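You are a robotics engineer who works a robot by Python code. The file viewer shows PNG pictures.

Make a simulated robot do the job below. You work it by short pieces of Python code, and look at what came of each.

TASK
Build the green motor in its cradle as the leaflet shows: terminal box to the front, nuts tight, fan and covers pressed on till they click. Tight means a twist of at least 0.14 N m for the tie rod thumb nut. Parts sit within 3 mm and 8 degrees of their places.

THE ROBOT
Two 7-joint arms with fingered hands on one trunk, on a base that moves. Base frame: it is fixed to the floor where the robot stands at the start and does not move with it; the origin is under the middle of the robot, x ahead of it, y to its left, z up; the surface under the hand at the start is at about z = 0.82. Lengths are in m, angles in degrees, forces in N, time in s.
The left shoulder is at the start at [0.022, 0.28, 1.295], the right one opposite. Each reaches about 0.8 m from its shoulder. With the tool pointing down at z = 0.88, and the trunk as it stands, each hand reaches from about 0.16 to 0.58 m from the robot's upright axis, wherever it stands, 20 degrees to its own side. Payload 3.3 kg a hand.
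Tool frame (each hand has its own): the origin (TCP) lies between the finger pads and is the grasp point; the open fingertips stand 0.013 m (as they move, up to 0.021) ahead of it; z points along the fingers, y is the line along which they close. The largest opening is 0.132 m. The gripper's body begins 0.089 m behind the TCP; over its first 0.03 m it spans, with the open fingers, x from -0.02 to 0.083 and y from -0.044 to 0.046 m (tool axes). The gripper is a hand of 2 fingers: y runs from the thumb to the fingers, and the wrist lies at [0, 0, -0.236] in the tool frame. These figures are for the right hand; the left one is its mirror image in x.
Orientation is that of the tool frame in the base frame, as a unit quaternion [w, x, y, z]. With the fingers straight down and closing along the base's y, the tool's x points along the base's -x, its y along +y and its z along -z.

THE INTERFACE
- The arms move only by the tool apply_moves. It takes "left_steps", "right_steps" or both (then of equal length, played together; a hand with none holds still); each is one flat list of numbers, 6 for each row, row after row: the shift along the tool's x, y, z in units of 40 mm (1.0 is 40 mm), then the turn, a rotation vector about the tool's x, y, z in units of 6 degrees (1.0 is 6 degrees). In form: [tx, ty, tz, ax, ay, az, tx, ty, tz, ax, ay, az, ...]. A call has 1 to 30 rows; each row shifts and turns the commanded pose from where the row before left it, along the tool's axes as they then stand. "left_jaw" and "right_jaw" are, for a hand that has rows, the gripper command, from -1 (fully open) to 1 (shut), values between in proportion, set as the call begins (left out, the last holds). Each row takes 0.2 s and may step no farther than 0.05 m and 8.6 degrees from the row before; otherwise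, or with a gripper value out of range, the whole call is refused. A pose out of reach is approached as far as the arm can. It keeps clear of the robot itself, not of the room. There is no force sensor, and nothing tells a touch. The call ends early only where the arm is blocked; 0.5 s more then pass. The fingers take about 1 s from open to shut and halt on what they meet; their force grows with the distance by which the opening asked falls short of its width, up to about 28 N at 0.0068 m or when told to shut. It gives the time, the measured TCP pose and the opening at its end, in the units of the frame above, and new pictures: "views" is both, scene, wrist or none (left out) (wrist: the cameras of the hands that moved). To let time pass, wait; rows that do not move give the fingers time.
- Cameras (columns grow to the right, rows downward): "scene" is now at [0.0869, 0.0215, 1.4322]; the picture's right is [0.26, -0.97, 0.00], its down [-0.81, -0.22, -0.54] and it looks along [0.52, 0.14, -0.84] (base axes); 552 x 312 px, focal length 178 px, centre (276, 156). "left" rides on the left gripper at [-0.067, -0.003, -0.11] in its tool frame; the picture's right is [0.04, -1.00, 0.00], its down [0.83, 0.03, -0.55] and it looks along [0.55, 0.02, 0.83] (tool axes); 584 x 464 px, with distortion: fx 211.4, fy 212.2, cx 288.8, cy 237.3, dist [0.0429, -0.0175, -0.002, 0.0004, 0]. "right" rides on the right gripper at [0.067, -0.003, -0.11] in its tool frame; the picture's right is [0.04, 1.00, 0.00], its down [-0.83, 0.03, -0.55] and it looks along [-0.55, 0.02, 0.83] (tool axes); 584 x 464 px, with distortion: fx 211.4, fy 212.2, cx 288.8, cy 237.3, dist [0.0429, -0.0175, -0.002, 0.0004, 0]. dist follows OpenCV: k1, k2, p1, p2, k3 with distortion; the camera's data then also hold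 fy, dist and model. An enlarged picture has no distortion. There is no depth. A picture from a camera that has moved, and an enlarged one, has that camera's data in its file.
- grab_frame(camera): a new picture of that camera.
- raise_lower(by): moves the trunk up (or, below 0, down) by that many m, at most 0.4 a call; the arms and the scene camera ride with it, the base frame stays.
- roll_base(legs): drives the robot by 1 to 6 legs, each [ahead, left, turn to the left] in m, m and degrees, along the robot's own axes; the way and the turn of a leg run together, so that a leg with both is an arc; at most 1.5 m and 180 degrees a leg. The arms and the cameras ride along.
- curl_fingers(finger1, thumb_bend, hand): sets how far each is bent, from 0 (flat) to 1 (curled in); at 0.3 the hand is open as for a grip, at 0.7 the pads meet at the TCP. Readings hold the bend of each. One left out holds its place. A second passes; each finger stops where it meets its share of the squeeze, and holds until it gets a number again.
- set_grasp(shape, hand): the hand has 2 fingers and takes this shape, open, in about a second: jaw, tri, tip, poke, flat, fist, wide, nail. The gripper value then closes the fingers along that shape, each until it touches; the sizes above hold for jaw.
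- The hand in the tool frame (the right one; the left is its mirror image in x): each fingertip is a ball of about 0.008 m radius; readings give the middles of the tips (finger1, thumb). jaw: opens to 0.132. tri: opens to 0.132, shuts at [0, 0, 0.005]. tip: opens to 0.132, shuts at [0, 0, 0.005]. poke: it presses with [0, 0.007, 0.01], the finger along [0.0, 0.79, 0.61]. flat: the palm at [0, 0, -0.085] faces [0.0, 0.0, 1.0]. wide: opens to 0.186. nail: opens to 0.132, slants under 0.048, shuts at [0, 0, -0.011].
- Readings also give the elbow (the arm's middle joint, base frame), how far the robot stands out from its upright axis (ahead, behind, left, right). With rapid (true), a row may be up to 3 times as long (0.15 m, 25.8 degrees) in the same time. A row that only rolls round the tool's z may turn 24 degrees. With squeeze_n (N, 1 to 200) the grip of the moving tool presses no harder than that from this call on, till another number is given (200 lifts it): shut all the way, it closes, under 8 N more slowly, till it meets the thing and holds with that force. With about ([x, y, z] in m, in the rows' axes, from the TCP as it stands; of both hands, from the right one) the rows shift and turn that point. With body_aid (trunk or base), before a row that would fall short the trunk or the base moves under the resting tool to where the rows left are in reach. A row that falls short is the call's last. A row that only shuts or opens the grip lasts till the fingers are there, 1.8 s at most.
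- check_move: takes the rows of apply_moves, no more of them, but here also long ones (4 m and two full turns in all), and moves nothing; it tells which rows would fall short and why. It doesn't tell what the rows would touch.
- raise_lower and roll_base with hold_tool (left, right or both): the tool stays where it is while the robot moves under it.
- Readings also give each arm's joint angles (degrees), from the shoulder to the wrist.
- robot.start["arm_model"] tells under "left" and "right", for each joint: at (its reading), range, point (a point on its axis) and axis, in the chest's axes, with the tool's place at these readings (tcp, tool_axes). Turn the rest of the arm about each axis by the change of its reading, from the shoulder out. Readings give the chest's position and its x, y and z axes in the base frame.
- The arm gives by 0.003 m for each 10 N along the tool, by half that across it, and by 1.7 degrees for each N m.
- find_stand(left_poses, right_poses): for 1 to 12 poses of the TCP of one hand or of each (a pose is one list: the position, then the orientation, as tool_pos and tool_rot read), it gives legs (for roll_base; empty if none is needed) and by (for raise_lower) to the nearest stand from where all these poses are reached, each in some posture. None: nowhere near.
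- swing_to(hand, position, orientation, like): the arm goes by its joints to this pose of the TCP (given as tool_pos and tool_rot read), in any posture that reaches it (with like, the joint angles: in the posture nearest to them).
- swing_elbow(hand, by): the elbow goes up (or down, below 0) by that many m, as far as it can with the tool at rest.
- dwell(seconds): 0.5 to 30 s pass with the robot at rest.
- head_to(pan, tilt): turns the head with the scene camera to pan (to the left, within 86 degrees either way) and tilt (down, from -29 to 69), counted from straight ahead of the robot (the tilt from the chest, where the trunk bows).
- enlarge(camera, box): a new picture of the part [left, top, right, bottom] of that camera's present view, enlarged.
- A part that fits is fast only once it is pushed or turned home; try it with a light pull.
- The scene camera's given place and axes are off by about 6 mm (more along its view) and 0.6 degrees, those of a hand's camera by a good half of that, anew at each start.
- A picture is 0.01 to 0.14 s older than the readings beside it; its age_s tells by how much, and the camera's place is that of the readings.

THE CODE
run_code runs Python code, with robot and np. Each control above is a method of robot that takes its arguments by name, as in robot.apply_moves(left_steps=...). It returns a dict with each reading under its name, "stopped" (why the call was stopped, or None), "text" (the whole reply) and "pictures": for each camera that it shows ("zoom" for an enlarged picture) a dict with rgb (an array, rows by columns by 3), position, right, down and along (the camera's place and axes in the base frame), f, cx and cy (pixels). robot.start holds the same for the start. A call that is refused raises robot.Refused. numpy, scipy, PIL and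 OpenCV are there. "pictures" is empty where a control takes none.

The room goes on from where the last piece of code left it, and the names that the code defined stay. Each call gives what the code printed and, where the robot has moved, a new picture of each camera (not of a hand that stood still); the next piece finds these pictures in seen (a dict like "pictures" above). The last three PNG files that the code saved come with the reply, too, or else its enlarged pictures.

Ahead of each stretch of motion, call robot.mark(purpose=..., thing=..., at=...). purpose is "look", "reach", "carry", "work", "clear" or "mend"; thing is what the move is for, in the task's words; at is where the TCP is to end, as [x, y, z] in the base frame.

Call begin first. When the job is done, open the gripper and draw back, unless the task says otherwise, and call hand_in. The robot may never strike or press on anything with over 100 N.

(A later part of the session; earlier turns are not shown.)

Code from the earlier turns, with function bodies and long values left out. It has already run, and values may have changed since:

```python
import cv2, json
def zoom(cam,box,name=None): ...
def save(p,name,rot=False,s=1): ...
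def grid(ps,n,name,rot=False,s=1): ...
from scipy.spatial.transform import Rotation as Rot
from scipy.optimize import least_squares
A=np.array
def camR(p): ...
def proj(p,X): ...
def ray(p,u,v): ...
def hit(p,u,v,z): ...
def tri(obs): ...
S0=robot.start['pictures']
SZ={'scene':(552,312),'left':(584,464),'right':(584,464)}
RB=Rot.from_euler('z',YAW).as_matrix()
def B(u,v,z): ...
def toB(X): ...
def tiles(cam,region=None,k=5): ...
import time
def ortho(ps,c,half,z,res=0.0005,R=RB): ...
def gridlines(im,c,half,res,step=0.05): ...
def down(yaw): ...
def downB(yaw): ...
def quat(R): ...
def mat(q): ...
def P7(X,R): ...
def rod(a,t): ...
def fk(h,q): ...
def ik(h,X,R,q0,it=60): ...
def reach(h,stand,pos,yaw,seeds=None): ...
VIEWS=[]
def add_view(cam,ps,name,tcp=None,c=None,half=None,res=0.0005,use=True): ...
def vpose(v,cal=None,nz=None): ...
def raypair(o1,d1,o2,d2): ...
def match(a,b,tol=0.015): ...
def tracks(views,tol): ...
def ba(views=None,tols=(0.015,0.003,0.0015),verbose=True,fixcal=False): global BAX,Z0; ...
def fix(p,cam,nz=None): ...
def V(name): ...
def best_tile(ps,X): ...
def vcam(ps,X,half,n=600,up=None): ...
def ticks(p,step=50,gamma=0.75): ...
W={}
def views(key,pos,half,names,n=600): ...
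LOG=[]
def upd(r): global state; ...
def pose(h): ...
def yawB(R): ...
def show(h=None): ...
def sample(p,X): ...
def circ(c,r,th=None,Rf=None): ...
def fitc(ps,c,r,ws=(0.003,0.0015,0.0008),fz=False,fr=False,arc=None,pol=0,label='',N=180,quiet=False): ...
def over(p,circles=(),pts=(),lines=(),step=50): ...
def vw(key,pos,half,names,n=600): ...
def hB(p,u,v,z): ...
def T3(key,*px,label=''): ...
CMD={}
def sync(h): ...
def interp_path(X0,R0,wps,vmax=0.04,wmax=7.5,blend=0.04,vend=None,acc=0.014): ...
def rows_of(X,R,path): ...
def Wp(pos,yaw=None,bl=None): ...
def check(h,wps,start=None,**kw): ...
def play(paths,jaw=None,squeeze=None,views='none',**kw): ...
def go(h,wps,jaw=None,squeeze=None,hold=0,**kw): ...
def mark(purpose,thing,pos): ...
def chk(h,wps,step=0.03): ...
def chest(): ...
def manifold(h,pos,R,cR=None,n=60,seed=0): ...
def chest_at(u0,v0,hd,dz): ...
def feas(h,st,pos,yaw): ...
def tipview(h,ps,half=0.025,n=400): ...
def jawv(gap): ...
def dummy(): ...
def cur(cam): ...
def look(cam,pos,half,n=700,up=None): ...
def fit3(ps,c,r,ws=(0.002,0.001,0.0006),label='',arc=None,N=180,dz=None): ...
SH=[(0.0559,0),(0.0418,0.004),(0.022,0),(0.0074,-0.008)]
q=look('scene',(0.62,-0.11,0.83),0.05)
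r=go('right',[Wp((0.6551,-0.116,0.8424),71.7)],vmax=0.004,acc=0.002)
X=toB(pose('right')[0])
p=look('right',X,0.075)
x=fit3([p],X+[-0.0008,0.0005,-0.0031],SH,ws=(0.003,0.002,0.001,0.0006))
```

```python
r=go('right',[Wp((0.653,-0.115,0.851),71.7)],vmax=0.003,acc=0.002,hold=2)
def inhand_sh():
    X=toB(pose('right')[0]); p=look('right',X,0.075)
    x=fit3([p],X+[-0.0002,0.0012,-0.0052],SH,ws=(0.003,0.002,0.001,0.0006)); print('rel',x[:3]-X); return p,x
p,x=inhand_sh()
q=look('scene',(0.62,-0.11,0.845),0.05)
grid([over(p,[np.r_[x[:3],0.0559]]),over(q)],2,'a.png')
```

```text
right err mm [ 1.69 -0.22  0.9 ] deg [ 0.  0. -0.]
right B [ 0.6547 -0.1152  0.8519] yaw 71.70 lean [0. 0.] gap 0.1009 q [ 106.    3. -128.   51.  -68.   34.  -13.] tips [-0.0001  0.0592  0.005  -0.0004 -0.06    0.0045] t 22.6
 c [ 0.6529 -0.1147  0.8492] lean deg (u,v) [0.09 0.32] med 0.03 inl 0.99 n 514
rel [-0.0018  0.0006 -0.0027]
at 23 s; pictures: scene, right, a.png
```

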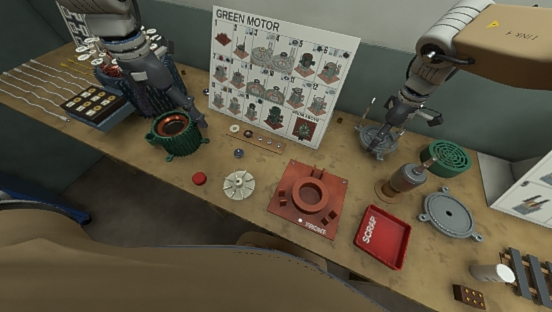

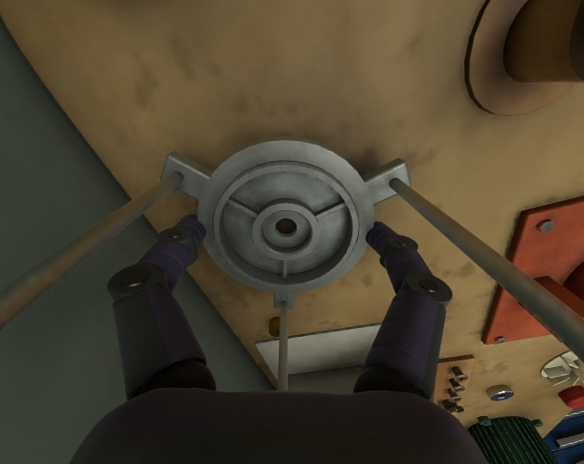

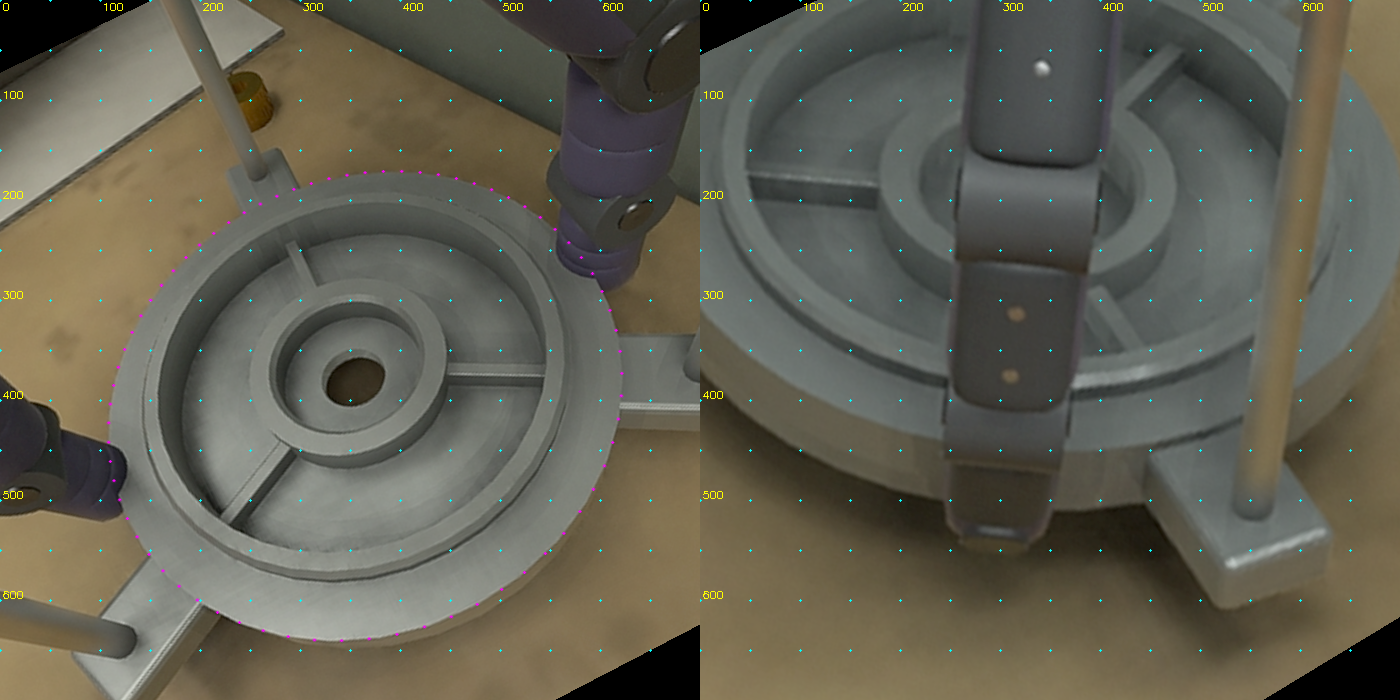

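```python
g=robot.grab_frame(camera='right'); print(g['text'],g['taken'])
def mount(p,X,R): return R.T@(p['position']-X), R.T@camR(p)
for h in ('left','right'):
    t_,R_=mount(S0[h],A(robot.start[h+'_tool_pos']),mat(robot.start[h+'_tool_rot'])); print(h,t_,'\n',R_)
print(mount(g['pictures']['right'],*pose('right'))[0], mount(seen['right'],*pose('right'))[0])
for v,l in [('s1_right',1),('s2_right',2),('h1_right',3),('h2_right',4)]:
    vv=[x for x in VIEWS if x['name']==v][0]; t_,R_=mount(vv['ps'][0],A(LOG[l]['right_tool_pos']),mat(LOG[l]['right_tool_rot'])); print(v,t_,R_.ravel())
for v,l in [('s1_left',1),('s2_left',2)]:
    vv=[x for x in VIEWS if x['name']==v][0]; t_,R_=mount(vv['ps'][0],A(LOG[l]['left_tool_pos']),mat(LOG[l]['left_tool_rot'])); print(v,t_,R_.ravel())
print([ (l['t'],l['left_tool_pos']) for l in LOG[2:]])
dummy()
```

```text
taken 
left [-0.0675 -0.0026 -0.1088] 
 [[ 0.0396  0.8332  0.5515]
 [-0.9992  0.0323  0.023 ]
 [ 0.0013 -0.552   0.8339]]
right [ 0.0675 -0.0037 -0.1099] 
 [[ 0.0402 -0.8316 -0.5541]
 [ 0.9992  0.0333  0.0227]
 [-0.0004 -0.5545  0.8321]]
[ 0.0676 -0.0017 -0.1114] [ 0.0676 -0.0017 -0.1114]
s1_right [ 0.0678 -0.0022 -0.1091] [ 0.0391 -0.8316 -0.5539  0.9993  0.032   0.0225 -0.001  -0.5543  0.8323]
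s2_right [ 0.066  -0.0033 -0.1104] [ 0.0419 -0.8319 -0.5533  0.9991  0.0342  0.024  -0.001  -0.5538  0.8326]
h1_right [ 0.0671 -0.0015 -0.1104] [ 0.0401 -0.8333 -0.5514  0.9992  0.0336  0.0218  0.0004 -0.5518  0.834 ]
h2_right [ 0.0677 -0.0022 -0.1098] [ 0.0384 -0.833  -0.5519  0.9993  0.0312  0.0224 -0.0014 -0.5524  0.8336]
s1_left [-0.0662 -0.0032 -0.1106] [ 0.0413  0.8321  0.5529 -0.9992  0.0343  0.023   0.0001 -0.5533  0.8329]
s2_left [-0.0661 -0.0036 -0.1095] [ 0.042   0.8338  0.5506 -0.9991  0.0342  0.0244  0.0015 -0.5511  0.8345]
[(5.1, [0.2739, 0.4645, 0.9738]), (8.5, [0.2737, 0.4647, 0.9737]), (10.4, [0.2739, 0.4647, 0.9739]), (11.4, [0.2736, 0.4647, 0.9737]), (12.1, [0.2737, 0.4647, 0.9736]), (13.6, [0.2738, 0.4646, 0.9736]), (16.6, [0.2738, 0.4647, 0.9737]), (17.8, [0.2725, 0.4643, 0.9748]), (18.7, [0.273, 0.4644, 0.9746]), (20.2, [0.273, 0.4645, 0.9746]), (21.3, [0.2727, 0.4653, 0.9739]), (22.6, [0.2727, 0.4652, 0.9738])]
at 23 s; pictures: z.png
```

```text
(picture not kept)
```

```python
RM={'right':Rot.from_matrix([[0.040,-0.8325,-0.5526],[0.9992,0.033,0.0228],[-0.0003,-0.553,0.833]]).as_matrix(),
    'left':Rot.from_matrix([[0.040,0.8325,0.5526],[-0.9992,0.033,0.0228],[0.0003,-0.553,0.833]]).as_matrix()}
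TM={'right':A([0.067,-0.0028,-0.11]),'left':A([-0.067,-0.0028,-0.11])}
def toolof(p,h):
    R=Rot.from_matrix(camR(p)).as_matrix()@RM[h].T; return p['position']-R@TM[h],R
def camtool(h):
    X,R=toolof(cur(h),h); return toB(X),R
def refine(h,gain=0.5):
    """free air only: pull the tracked command toward the mean of both readings"""
    Xc,Rc=toolof(cur(h),h); Xm,Rm=pose(h); X,R=CMD[h]
    rv=(Rot.from_matrix(Rc@R.T).as_rotvec()+Rot.from_matrix(Rm@R.T).as_rotvec())/2
    CMD[h]=(X+gain*((Xc+Xm)/2-X),Rot.from_rotvec(gain*rv).as_matrix()@R)
Xc,Rc=camtool('right'); print(Xc,x[:3]-Xc, Rc.T@RB@(x[:3]-Xc))
ps=vw('cr',(0.39,0.019,0.85),0.095,['start_left','s1_scene','s1_right','s2_right','h2_scene'],700)
c1=fitc(ps,(0.388,0.019,0.857),0.030,label='ring in'); c2=fitc(ps,c1[:3],0.045,label='ring out')
CR=(c1[:3]+c2[:3])/2
mark('carry','lower end shield with tie rods',(CR[0],CR[1],0.895))
r=go('right',[Wp((0.653,-0.115,0.90),71.7,0.02),Wp((0.55,-0.04,0.905),40),Wp((CR[0],CR[1],0.897),0.9)],vmax=0.025,wmax=5,acc=0.005)
dummy()
```

```text
[ 0.6534 -0.1154  0.8533] [-0.0005  0.0007 -0.0042] [-0.0005  0.0007  0.0042]
ring in c [0.3882 0.0195 0.8574] dia 0.0596 med 0.03 inl 1.00 n 900
ring out c [0.3882 0.0195 0.8574] dia 0.0899 med 0.03 inl 1.00 n 641
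right err mm [0.79 0.02 0.  ] deg [-0.13 -0.1   0.18]
right B [0.389  0.0195 0.897 ] yaw 1.08 lean [ 0.1  -0.13] gap 0.1008 q [ 117.   -5. -101.  109.  -69.   19.  124.] tips [-0.0001  0.0592  0.005  -0.0004 -0.06    0.0045] t 27.9
at 28 s; pictures: scene, right, z.png
```

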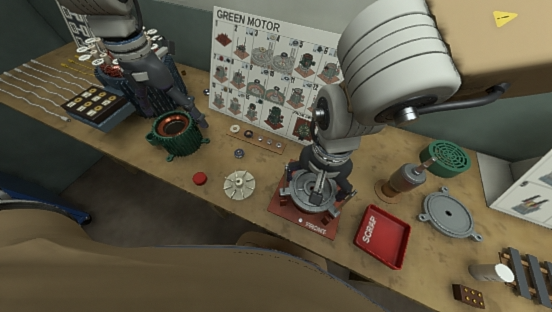

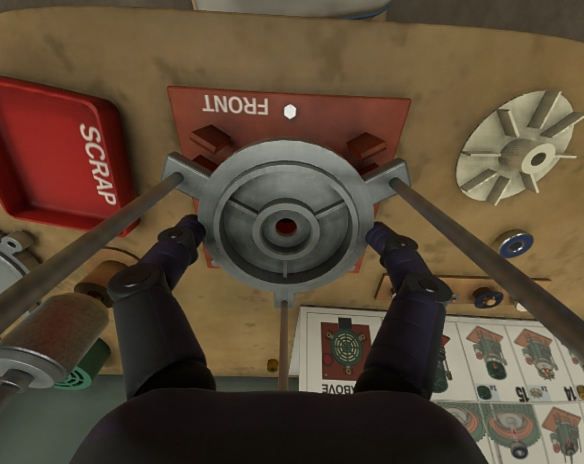

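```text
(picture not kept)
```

```python
_tracks=tracks
def tracks(views,tol,cap=140):
    T=_tracks(views,tol); rng=np.random.default_rng(0)
    tot=np.bincount([a for t in T for a,b in t],minlength=len(views))
    order=sorted(range(len(T)),key=lambda k:(min(tot[a] for a,b in T[k]),-len({views[a]['cam'] for a,b in T[k]})+rng.random()*2))
    cnt=np.zeros(len(views)); out=[]
    for k in order:
        if min(cnt[a] for a,b in T[k])<cap:
            out.append(T[k])
            for a,b in T[k]: cnt[a]+=1
    return out
add_view('right',tiles('right',[0,20,584,420],3),'c1_right',c=(0.47,0.05),half=(0.2,0.33),res=0.0004)
t=time.time(); ba(tols=(0.004,0.0012)); print(time.time()-t)
ps=vw('cr',(0.39,0.019,0.85),0.095,['start_left','s1_scene','s1_right','s2_right','h2_scene'],700)
c1=fitc(ps,CR,0.030,label='ring in'); CR=c1[:3]
p=vw('x',(CR[0],CR[1],0.88),0.1,['c1_right'],900)[0]
x=fit3([p],(CR[0],CR[1],0.893),SH,ws=(0.003,0.002,0.001,0.0006))
im=ortho(V('c1_right'),CR,0.1,x[2]-0.002,0.0002); im2=ortho(V('s1_right'),CR,0.1,0.8265,0.0002)
def rays(im,angs,res,offs=(0,)):
    im=(255*(im/255.)**0.7).astype(np.uint8); n=im.shape[0]/2
    for a in angs:
        d=A([-np.sin(np.radians(a)),-np.cos(np.radians(a))]); nn=A([-d[1],d[0]])
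        for o in offs:
            p0=n+(0.05*d+o*nn)/res; p1=n+(0.09*d+o*nn)/res
            cv2.line(im,tuple((p0*8).astype(int)),tuple((p1*8).astype(int)),(0,255,255),1,cv2.LINE_AA,3)
    return im
grid([rays(im,[0.9,120.9,-119.1],0.0002,(-0.01025,0.01025)),rays(im2,[0.9,120.9,-119.1],0.0002,(-0.01025,0.01025))],2,'a.png',s=0.9)
```

```text
tracks 466 plane 128 med res mm 0.09547602036669765 Z0 0.8176 +- 0.0024
scene [ 2.59 -0.49 -1.77 -0.15  0.13 -0.81] +- [1.02 1.53 2.07 0.09 0.09 0.12]
left [ 1.54 -0.64 -0.08  0.07 -0.19 -0.03] +- [0.72 1.45 2.02 0.11 0.1  0.12]
right [ 2.4  -4.4  -5.71  0.3  -0.09  0.19] +- [0.77 1.41 2.   0.07 0.08 0.11]
   start_scene 140 [ 0.04 -0.07 -0.01 -0.02  0.    0.01]
   start_right 169 [ 0.2   0.19 -0.38  0.02  0.01 -0.01]
   start_left 180 [-0.07 -0.14 -0.11 -0.01 -0.01 -0.04]
   s1_scene 149 [-0.11 -0.01  0.02 -0.01 -0.01  0.01]
   s1_right 181 [ 0.25  0.16  0.36  0.03 -0.04 -0.  ]
   s1_left 141 [ 0.01 -0.25 -0.5   0.01 -0.03  0.  ]
   s2_right 155 [-0.31 -0.02  0.04 -0.05  0.04 -0.05]
   s2_left 198 [-0.01  0.37  0.6   0.01  0.03  0.03]
   h1_right 90 [ 0.05 -0.34  0.06 -0.02  0.03 -0.05]
   h2_right 35 [ 0.13  0.28  0.16  0.03 -0.01  0.01]
   h2_scene 209 [0.06 0.05 0.   0.01 0.   0.01]
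   c1_right 183 [-0.24 -0.22 -0.23 -0.03  0.01  0.07]
13.719579458236694
ring in c [0.3883 0.0193 0.8574] dia 0.0597 med 0.04 inl 1.00 n 899
 c [0.3889 0.0195 0.8932] lean deg (u,v) [0.53 0.34] med 0.04 inl 0.99 n 593
at 28 s; pictures: a.png
```

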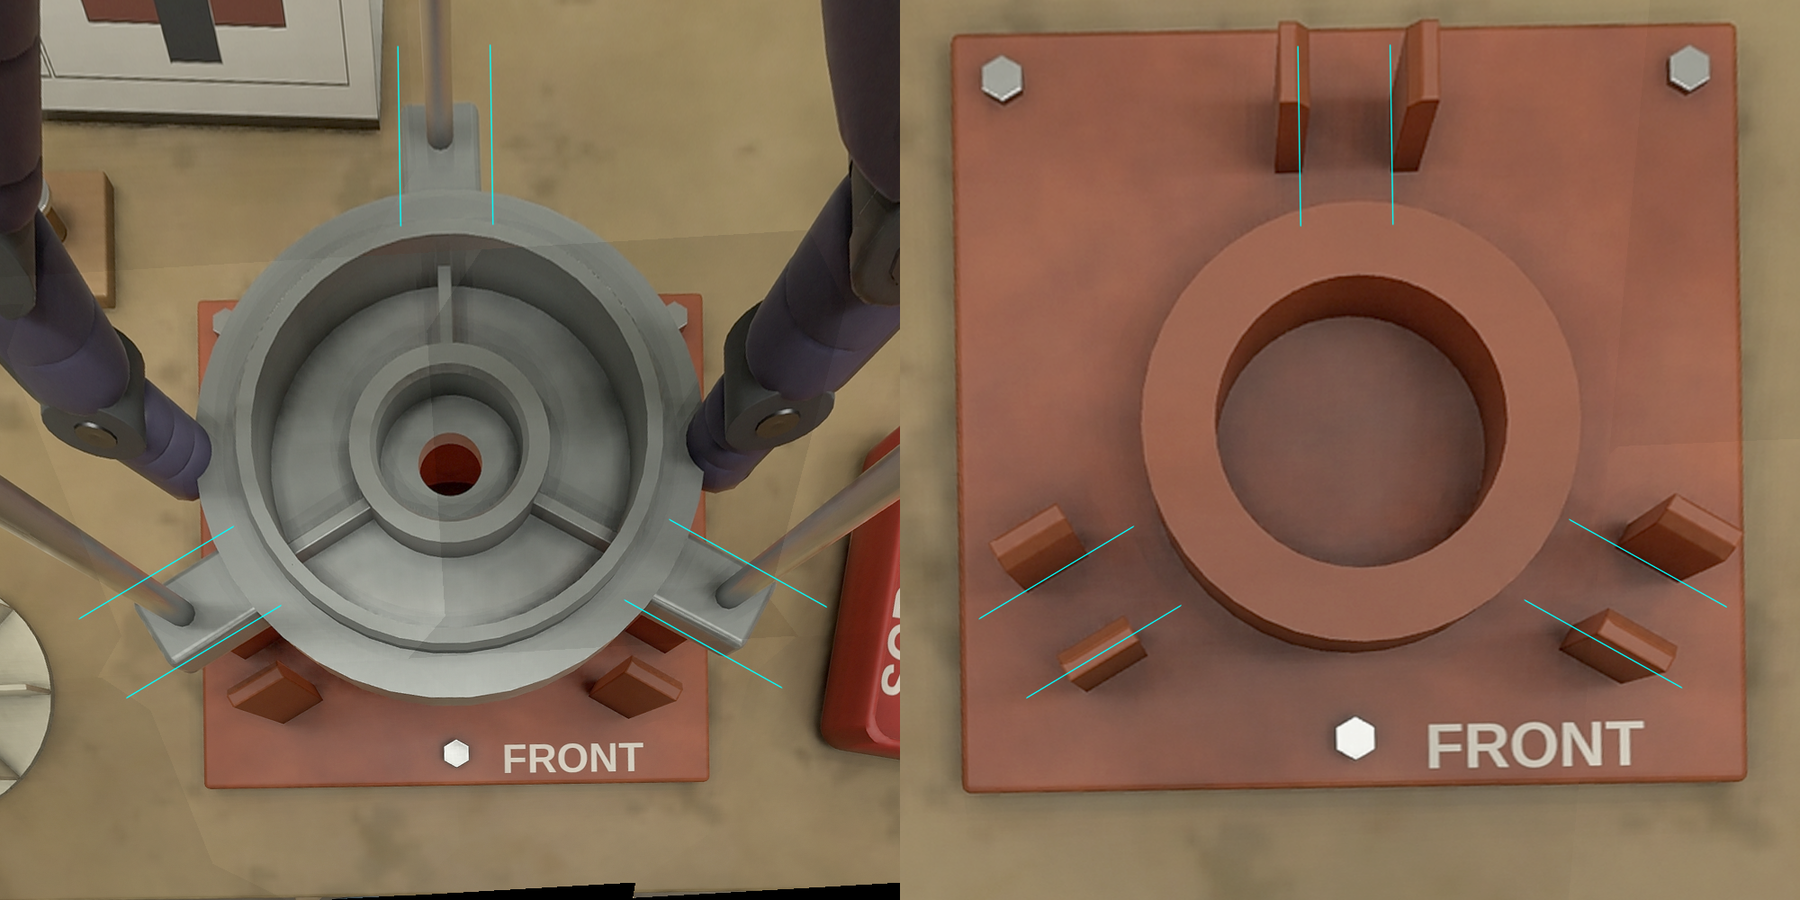

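```python
def rel(h,d,dyaw=0,bl=None,base=None):
    X,R=base or CMD[h]; w=(X+RB@A(d,float),Rot.from_euler('z',dyaw,degrees=True).as_matrix()@R)
    return w if bl is None else w+(bl,)
r=go('right',[rel('right',(-0.0006,-0.0002,-0.008),-0.95,0.003),rel('right',(-0.0006,-0.0002,-0.0255),-0.95)],vmax=0.007,acc=0.003,vend=0.002)
p=look('right',(CR[0],CR[1],0.868),0.095,900)
x=fit3([p],(CR[0],CR[1],0.8684),SH,ws=(0.003,0.002,0.001,0.0006))
save(over(p,[np.r_[x[:3],0.0559]]),'a.png')
```

```text
right err mm [0.59 0.74 2.  ] deg [0.   0.   0.08]
right B [0.3882 0.0201 0.8735] yaw 0.03 lean [0. 0.] gap 0.1007 q [ 114.   -6. -103.  109.  -68.   15.  125.] tips [-0.0001  0.0592  0.005  -0.0004 -0.06    0.0045] t 29.5
 c [0.3898 0.0192 0.8711] lean deg (u,v) [0.04 0.11] med 0.04 inl 0.99 n 560
at 29 s; pictures: scene, right, a.png
```

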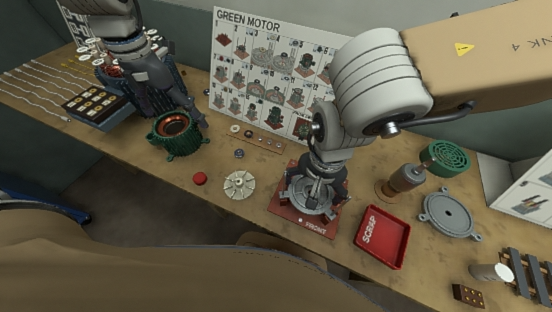

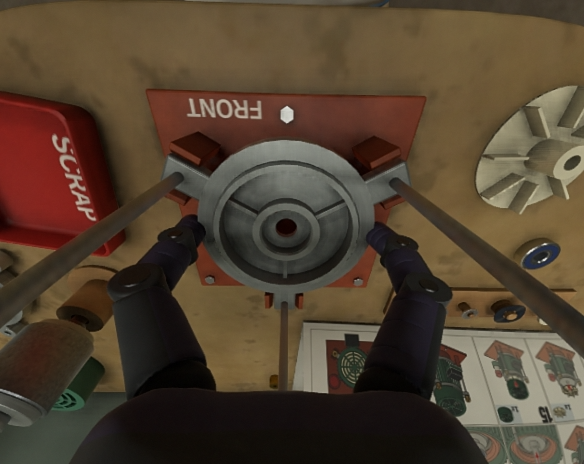

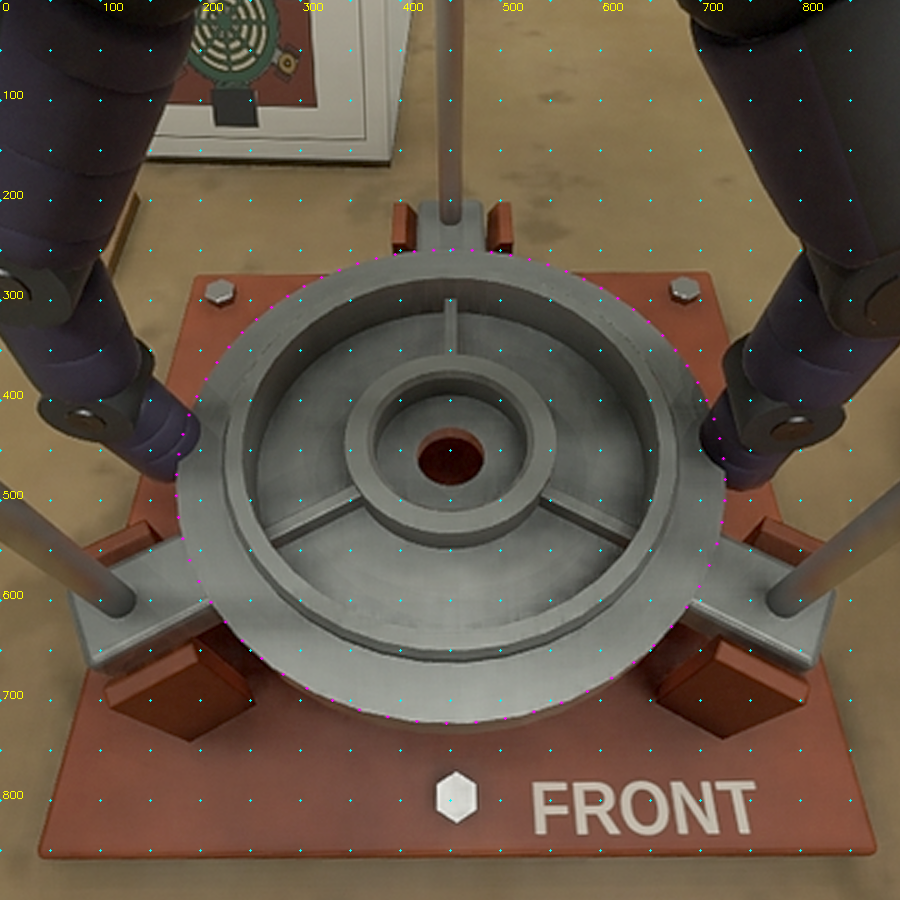

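```python
def locate(v,refs=None,verbose=True):
    """pose noise of one view from matches to calibrated views"""
    refs=[w for w in VIEWS if w is not v and 'nz' in w] if refs is None else refs
    v['nz']=np.zeros(6); obs={}
    for w in refs:
        ij=match(v,w,tol=0.004)
        if len(ij)<4: continue
        o,R=vpose(w)
        for i,j in ij: obs.setdefault(i,[]).append((o,R@w['d'][j]))
    I=[];O=[];D=[];PI=[];PX=[]
    for i,ob in obs.items():
        for o,d in ob: I.append(i);O.append(o);D.append(d/np.linalg.norm(d))
        if len(ob)>1:
            M=sum(np.eye(3)-np.outer(d,d)/(d@d) for o,d in ob); b=sum((np.eye(3)-np.outer(d,d)/(d@d))@o for o,d in ob)
            if np.linalg.eigvalsh(M)[0]>0.02:
                X=np.linalg.solve(M,b)
                if max(np.linalg.norm(np.cross(X-o,d))/np.linalg.norm(d) for o,d in ob)<0.0006: PI.append(i);PX.append(X)
    O=A(O).reshape(-1,3);D=A(D).reshape(-1,3);PX=A(PX).reshape(-1,3); cnt=np.bincount(I,minlength=1)[I] if I else A([])
    sig=A([.0007]*3+[np.radians(.1)]*3)
    def res(x,k):
        o,R=vpose(v,nz=x*sig); d=v['d'][I]@R.T; n=np.cross(d,D); n/=np.linalg.norm(n,axis=1)[:,None]
        e=np.einsum('ij,ij->i',n,O-o)/0.0003; e=np.sign(e)*k*np.sqrt(np.log1p((e/k)**2))/np.sqrt(cnt)
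        e2=np.cross(PX-o,v['d'][PI]@R.T).ravel()/0.0004; e2=np.sign(e2)*k*np.sqrt(np.log1p((e2/k)**2))
        return np.r_[e*0.7,e2*0.7,x]
    x=np.zeros(6)
    for k in (4,1.2): s=least_squares(res,x,args=(k,)); x=s.x
    v['nz']=x*sig; U=A([1e3]*3+[57.3]*3); sd=np.sqrt(np.diag(np.linalg.inv(s.jac.T@s.jac)))*sig
    if verbose: print('locate',v['name'],'feat',len(obs),'pts',len(PI),'nz(B mm)',np.round(toB(v['nz'][:3])*1e3,2),np.round(v['nz'][3:]*57.3,2),'sd',np.round(sd*U,2))
    return v
NV=[0]
def shot(cam,name=None,region=None,k=None,keep=True,**kw):
    NV[0]+=1; name=name or '%s%d'%(cam[0],NV[0])
    region=region or ([120,60,520,260] if cam=='scene' else [0,20,584,400]); k=k or (5 if cam=='scene' else 3)
    if cam=='scene': kw.setdefault('c',(0.51,0.05)); kw.setdefault('half',(0.25,0.55))
    else: kw.setdefault('res',0.0004)
    v=add_view(cam,tiles(cam,region,k),name,**kw); locate(v); return name
def look2(name,pos,half,n=700,up=None):
    """sharp enlargement now, with the pose correction of the located view `name` (robot must not have moved)"""
    v=[w for w in VIEWS if w['name']==name][0]; cam=v['cam']; X=B(*pos); p=fix(cur(cam),cam,v['nz']); W_,H_=SZ[cam]
    al=X-p['position']; al/=np.linalg.norm(al); e1=np.cross(al,[0.3,0.1,1]); e1/=np.linalg.norm(e1); e2=np.cross(al,e1)
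    th=np.linspace(0,2*np.pi,24); uv=proj(p,X+1.15*half*(np.cos(th)[:,None]*e1+np.sin(th)[:,None]*e2))
    l,t=np.maximum(uv.min(0),0); r_,b=np.minimum(uv.max(0),[W_,H_]); box=[int(l),int(t),int(np.ceil(r_)),int(np.ceil(b))]
    k=min(W_/(box[2]-box[0]),H_/(box[3]-box[1])); ps=[zoom(cam,box)] if k>3.5 else []
    return vcam([fix(q,cam,v['nz']) for q in ps]+V(name),X,half,n,up)
n=shot('right'); p=look2(n,(CR[0],CR[1],0.868),0.08)
x=fit3([p],(CR[0],CR[1],0.870),SH,ws=(0.003,0.002,0.001,0.0006))
n=shot('scene'); q=look2(n,(CR[0],CR[1],0.868),0.08)
x2=fit3([q],(CR[0],CR[1],0.870),SH,ws=(0.003,0.002,0.001,0.0006))
save(over(q,[np.r_[x2[:3],0.0559]]),'a.png')
```

```text
locate r1 feat 235 pts 91 nz(B mm) [-1.22  0.76 -1.2 ] [ 0.1   0.11 -0.06] sd [0.19 0.17 0.15 0.05 0.07 0.01]
 c [0.3884 0.0201 0.8697] lean deg (u,v) [ 0.09 -0.03] med 0.03 inl 1.00 n 638
locate s2 feat 2506 pts 271 nz(B mm) [0.11 0.12 0.18] [-0.01  0.01  0.01] sd [0.09 0.08 0.08 0.01 0.01 0.01]
 c [0.3885 0.0201 0.8693] lean deg (u,v) [-0.44  0.28] med 0.07 inl 0.91 n 390
at 29 s; pictures: a.png
```

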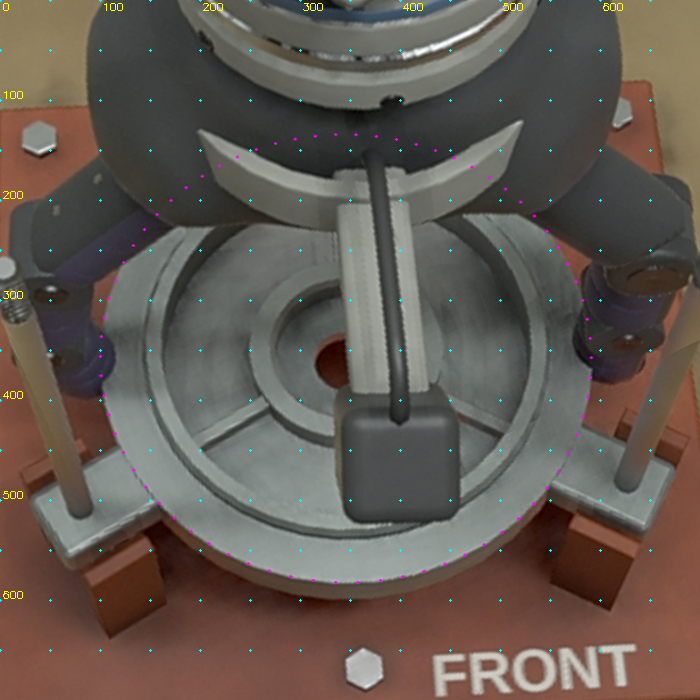

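```python
ps=vw('cap',(0.385,-0.375,0.85),0.06,['start_scene','s1_scene','s1_right'],600)
a=[over(p) for p in ps]
ps=vw('peg',(0.505,0.295,0.835),0.05,['start_left','s1_left','s1_right'],600)
a+=[over(p) for p in ps]
grid(a,3,'a.png')
ps=vw('st',(0.39,0.45,0.87),0.11,['s1_left','s2_left','s1_right'],600)
a=[over(p) for p in ps]
ps=vw('brg',(0.43,0.26,0.825),0.03,['start_left','s1_left','s1_right'],600)
a+=[over(p) for p in ps]
grid(a,3,'b.png')
```

```text
at 29 s; pictures: a.png, b.png
```

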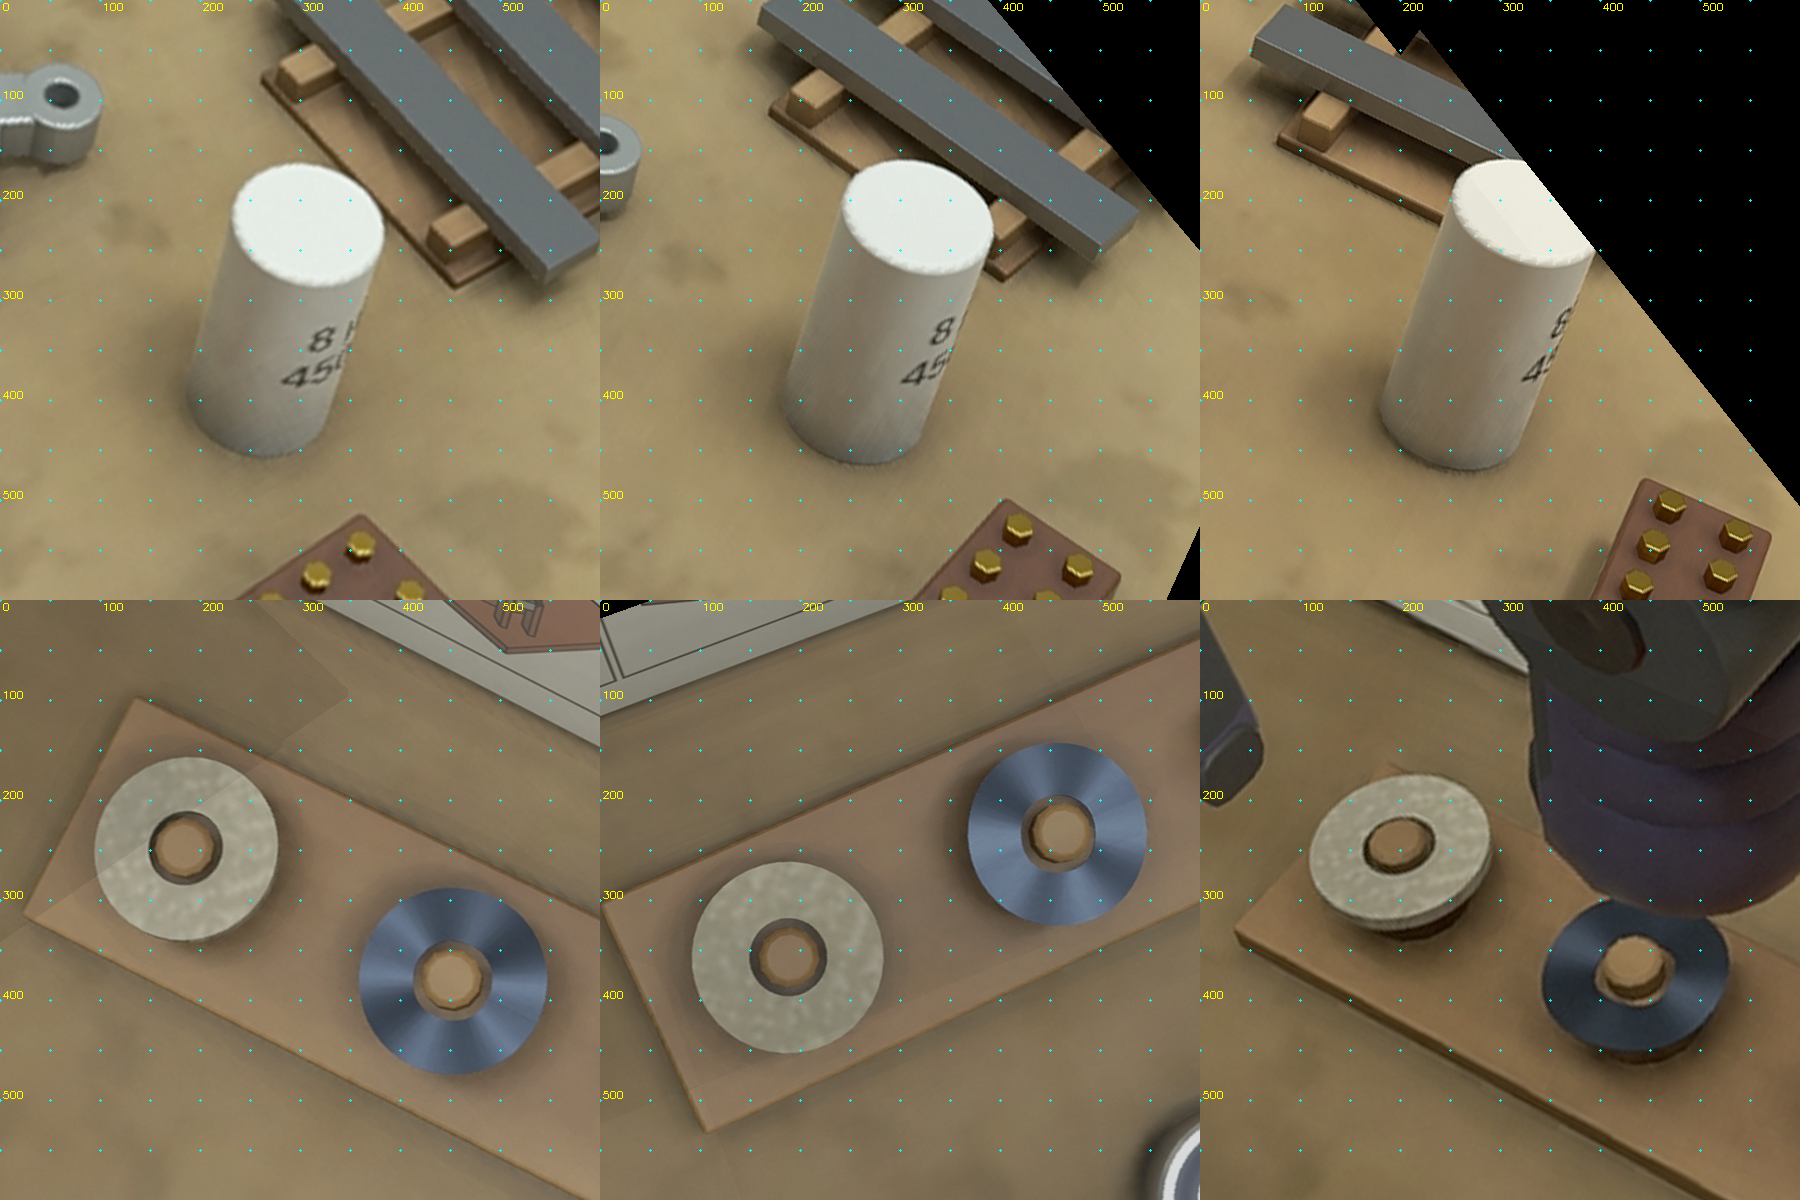

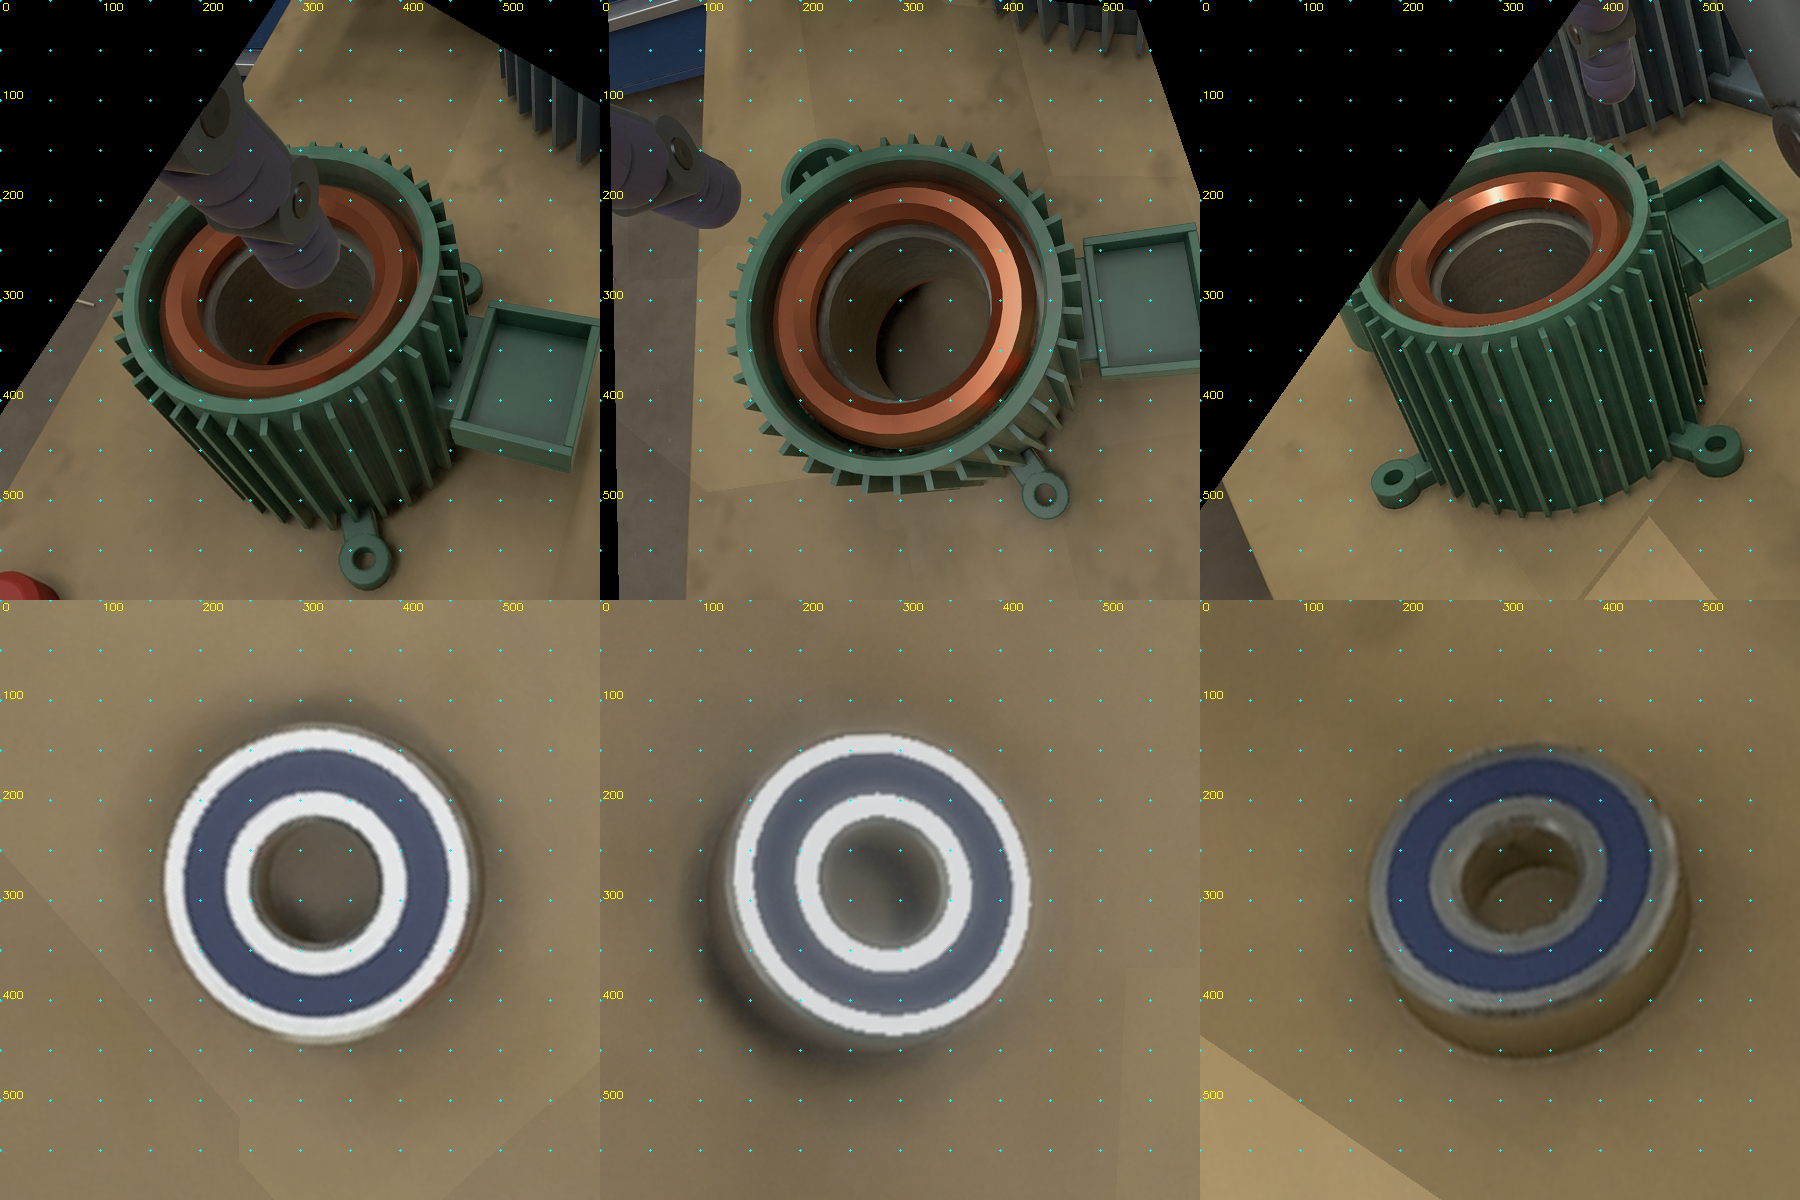

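```python
OBJ={}
X=T3('cap',(309,224),(918,216),label='cap top'); OBJ['cap']=fitc(W['cap'][:2],X,0.015,label='cap')
X=T3('peg',(186,848),(787,957),(1400,845),label='felt'); OBJ['felt']=fitc(W['peg'],X,0.0152,label='felt',ws=(0.001,0.0006)); fitc(W['peg'],X,0.0062,label='felt in',ws=(0.0006,0.0004))
X=T3('peg',(452,981),(1057,834),(1635,973),label='wave'); OBJ['wave']=fitc(W['peg'],X,0.0152,label='wave',ws=(0.001,0.0006)); fitc(W['peg'],X,0.0065,label='wave in',ws=(0.0006,0.0004))
T3('peg',(452,979),(1062,833),(1633,962),label='wave peg top')
T3('peg',(136,698),None,None,label='x') if 0 else None
T3('peg',(24,913),(706,1133),(1236,930),label='board corner')
X=T3('brg',(316,882),(883,883),(1518,873),label='brg'); OBJ['brg']=fitc(W['brg'],X,0.0133,label='brg seal',ws=(0.001,0.0005)); fitc(W['brg'],X,0.009,label='seal in',ws=(0.001,0.0005)); fitc(W['brg'],X,0.0065,label='bore',ws=(0.0007,0.0004))
ps=vw('st2',(0.39,0.45,0.87),0.11,['start_left','s1_left','s2_left','s1_right','s1_scene'],900)
s1=fitc(ps,(0.398,0.437,0.908),0.0505,label='st top in',ws=(0.004,0.002,0.001)); s2=fitc(ps,s1[:3],s1[3]+0.004,label='st top out',ws=(0.002,0.001))
OBJ['st']=s2
T3('st',(364,558),(1046,494),(1716,443),label='lug1 hole'); T3('st',None,(1085,239),(1660,198),label='box in corner'); T3('st',(490,301),(1085,239),None,label='box in corner');T3('st',(451,425),(1094,376),(1705,263),label='box in corner2');T3('st',(573,455),None,(1789,216),label='box out corner')
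T3('st',None,(1195,224),(1719,162),label='box out corner2')
print(hB(W['st'][2],1393-1200,477,0.8265),hB(W['st'][0],464,278,0.8265))
grid([over(p,[s1,s2]) for p in ps[1:3]],2,'a.png')
```

```text
cap top [ 0.3856 -0.3715  0.8762] [0.05 0.05]
cap c [ 0.3851 -0.371   0.8768] dia 0.0302 med 0.12 inl 0.94 n 350
felt [0.5039 0.316  0.8374] [0.12 0.16 0.18]
felt c [0.5038 0.3159 0.8375] dia 0.0312 med 0.03 inl 1.00 n 540
felt in c [0.5038 0.3159 0.8376] dia 0.0126 med 0.03 inl 1.00 n 531
wave [0.5046 0.266  0.8353] [0.08 0.03 0.06]
wave c [0.5045 0.266  0.8358] dia 0.0309 med 0.07 inl 0.91 n 504
wave in c [0.5046 0.2659 0.836 ] dia 0.0132 med 0.08 inl 0.92 n 507
wave peg top [0.5045 0.2658 0.8384] [0.05 0.13 0.11]
board corner [0.482  0.34   0.8223] [0.11 0.24 0.14]
brg [0.4326 0.2592 0.8276] [0.04 0.03 0.02]
brg seal c [0.4325 0.2591 0.8277] dia 0.0267 med 0.04 inl 1.00 n 540
seal in c [0.4325 0.2591 0.8276] dia 0.0182 med 0.04 inl 1.00 n 540
bore c [0.4325 0.2591 0.8277] dia 0.0135 med 0.03 inl 1.00 n 515
st top in c [0.3986 0.4375 0.9068] dia 0.0979 med 0.40 inl 0.41 n 634
st top out c [0.3964 0.4394 0.9075] dia 0.1039 med 0.10 inl 0.94 n 719
lug1 hole [0.4317 0.3791 0.8256] [0.23 0.19 0.1 ]
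box in corner [0.4603 0.4614 0.8709] [3.48 3.48]
box in corner [0.457  0.4624 0.8725] [0.22 0.22]
box in corner2 [0.4561 0.4158 0.8714] [0.67 1.9  1.42]
box out corner [0.4927 0.4156 0.8726] [0.19 0.19]
box out corner2 [0.4919 0.4633 0.8701] [0.43 0.43]
[0.3264 0.4385 0.8265] [0.433  0.5004 0.8265]
at 29 s; pictures: a.png
```

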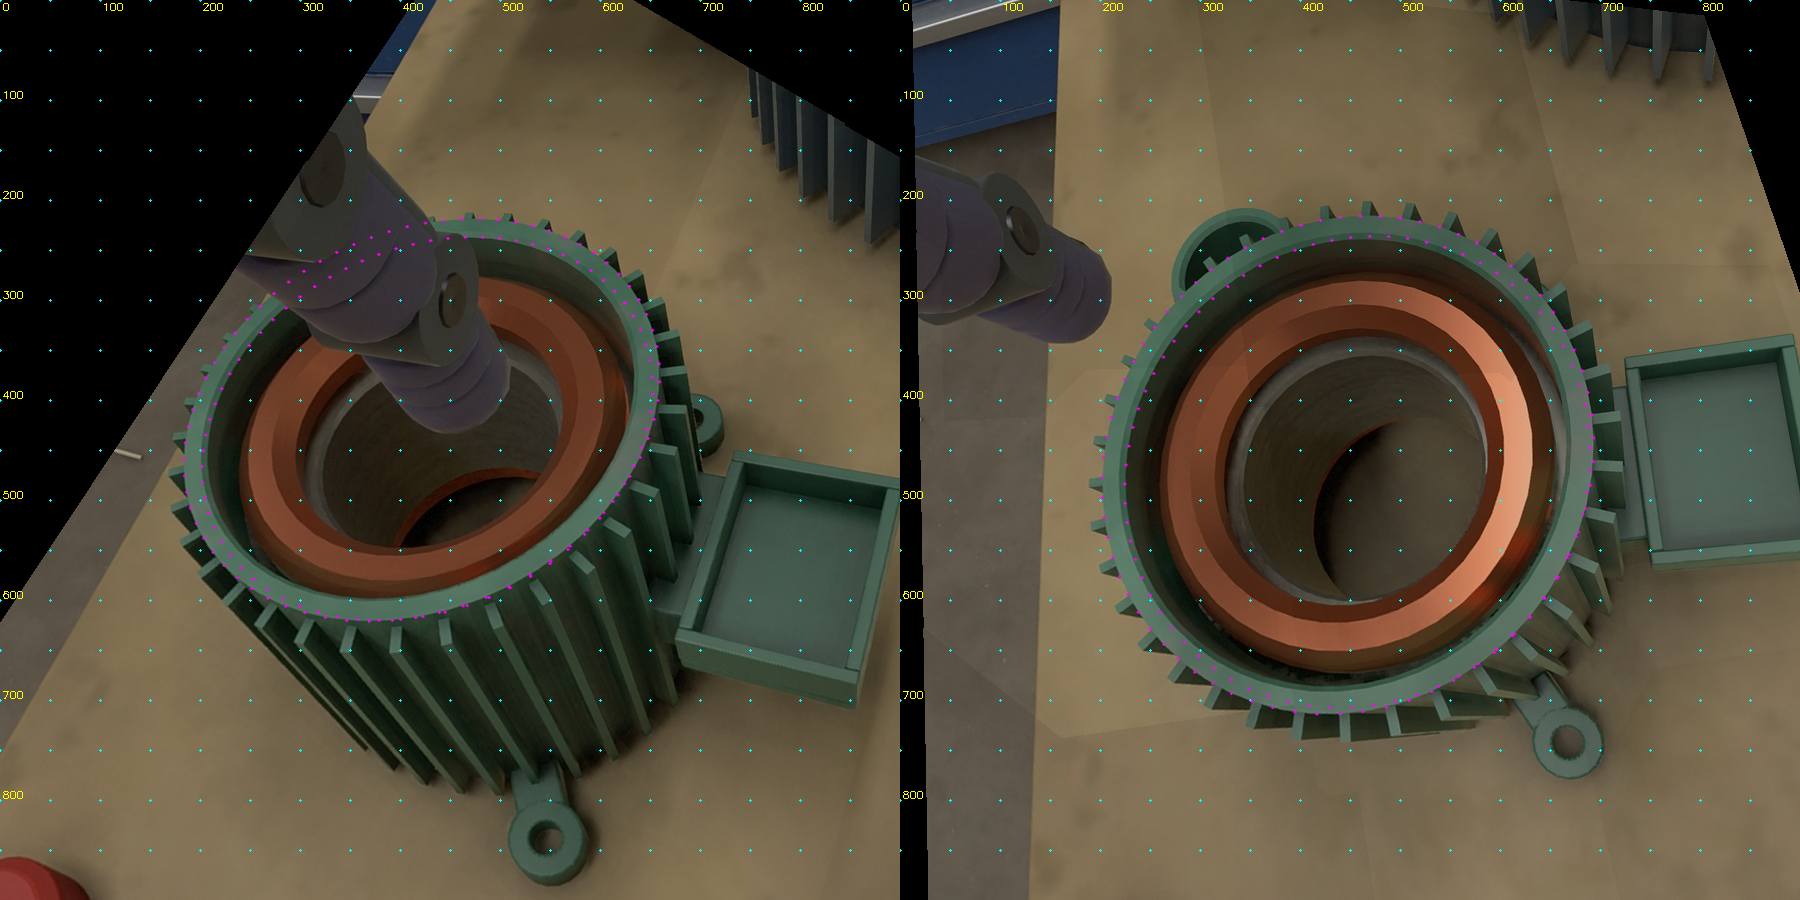

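```python
mark('clear','lower end shield with tie rods',(CR[0],CR[1],1.02))
r=go('right',[],jaw=jawv(0.128),hold=1)
X=toB(CMD['right'][0])
wps=[Wp((X[0],X[1],1.025),0,0.012),Wp((0.385,-0.20,1.03),60),Wp((0.3851,-0.371,0.96),117)]
r=chk('right',wps)
r=chk('left',[Wp((0.5038,0.3159,0.90),120),Wp((0.5038,0.3159,0.84),120,0.01),Wp((0.5038,0.3159,1.02),120,0.01),Wp((0.39,0.02,1.02),180)],step=0.04)
dummy()
```

```text
right err mm [ 2.3   1.32 -0.4 ] deg [-0.11  0.01  0.08]
right B [0.3899 0.0206 0.8711] yaw 0.03 lean [-0.01 -0.11] gap 0.1274 q [ 114.   -6. -103.  109.  -68.   15.  125.] tips [-0.0001  0.0729  0.0053 -0.0001 -0.0725  0.0053] t 30.7
25 rows: right hand would fall short: row 19, 20, 21, 22, 23, 24, 25 (row 19: joint 1, 4 at its end (1 is at the shoulder); short by 0.02 m and 6.0 degrees; another posture of the arm reaches the last pose; with body_aid the robot looks fo
    at [[0.385, -0.265, 1.004], [0.385, -0.282, 0.996], [0.385, -0.3, 0.989], [0.385, -0.318, 0.982], [0.385, -0.336, 0.975], [0.385, -0.353, 0.967], [0.385, -0.371, 0.96]]
28 rows: left hand would fall short: row 11, 12, 13, 14, 15, 19, 20, 22, 24, 25, 26, 27, 28 (row 11: joint 1, 2, 5 at its end (1 is at the shoulder); short by 0.005 m and 3.0 degrees; the last pose is in reach with the trunk moved by -0.2 
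    at [[0.478, 0.329, 0.916], [0.487, 0.325, 0.91], [0.496, 0.32, 0.905], [0.502, 0.317, 0.892], [0.504, 0.316, 0.858], [0.504, 0.316, 0.98], [0.503, 0.314, 1.017], [0.475, 0.242, 1.02], [0.447, 0.168, 1.02], [0.433, 0.131, 1.02], [0.418, 0.094, 1.02], [0.404, 0.057, 1.02], [0.39, 0.02, 1.02]]
at 31 s; pictures: scene, right, z.png
```

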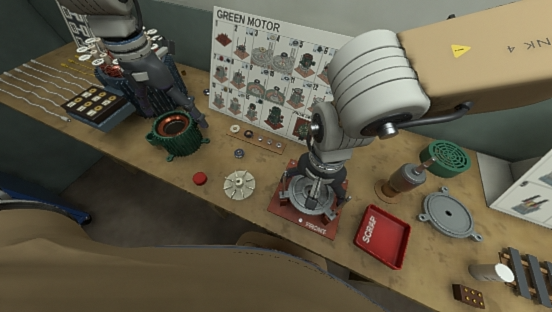

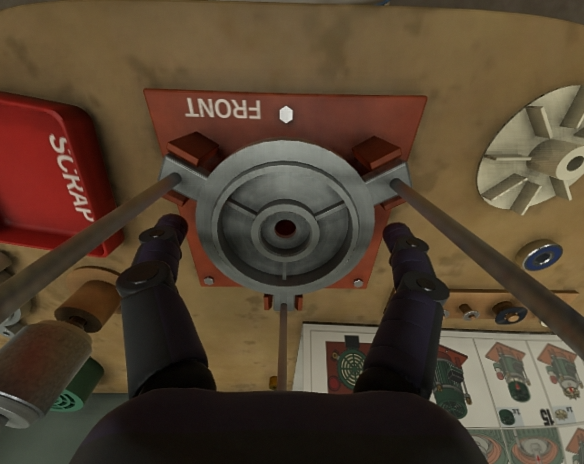

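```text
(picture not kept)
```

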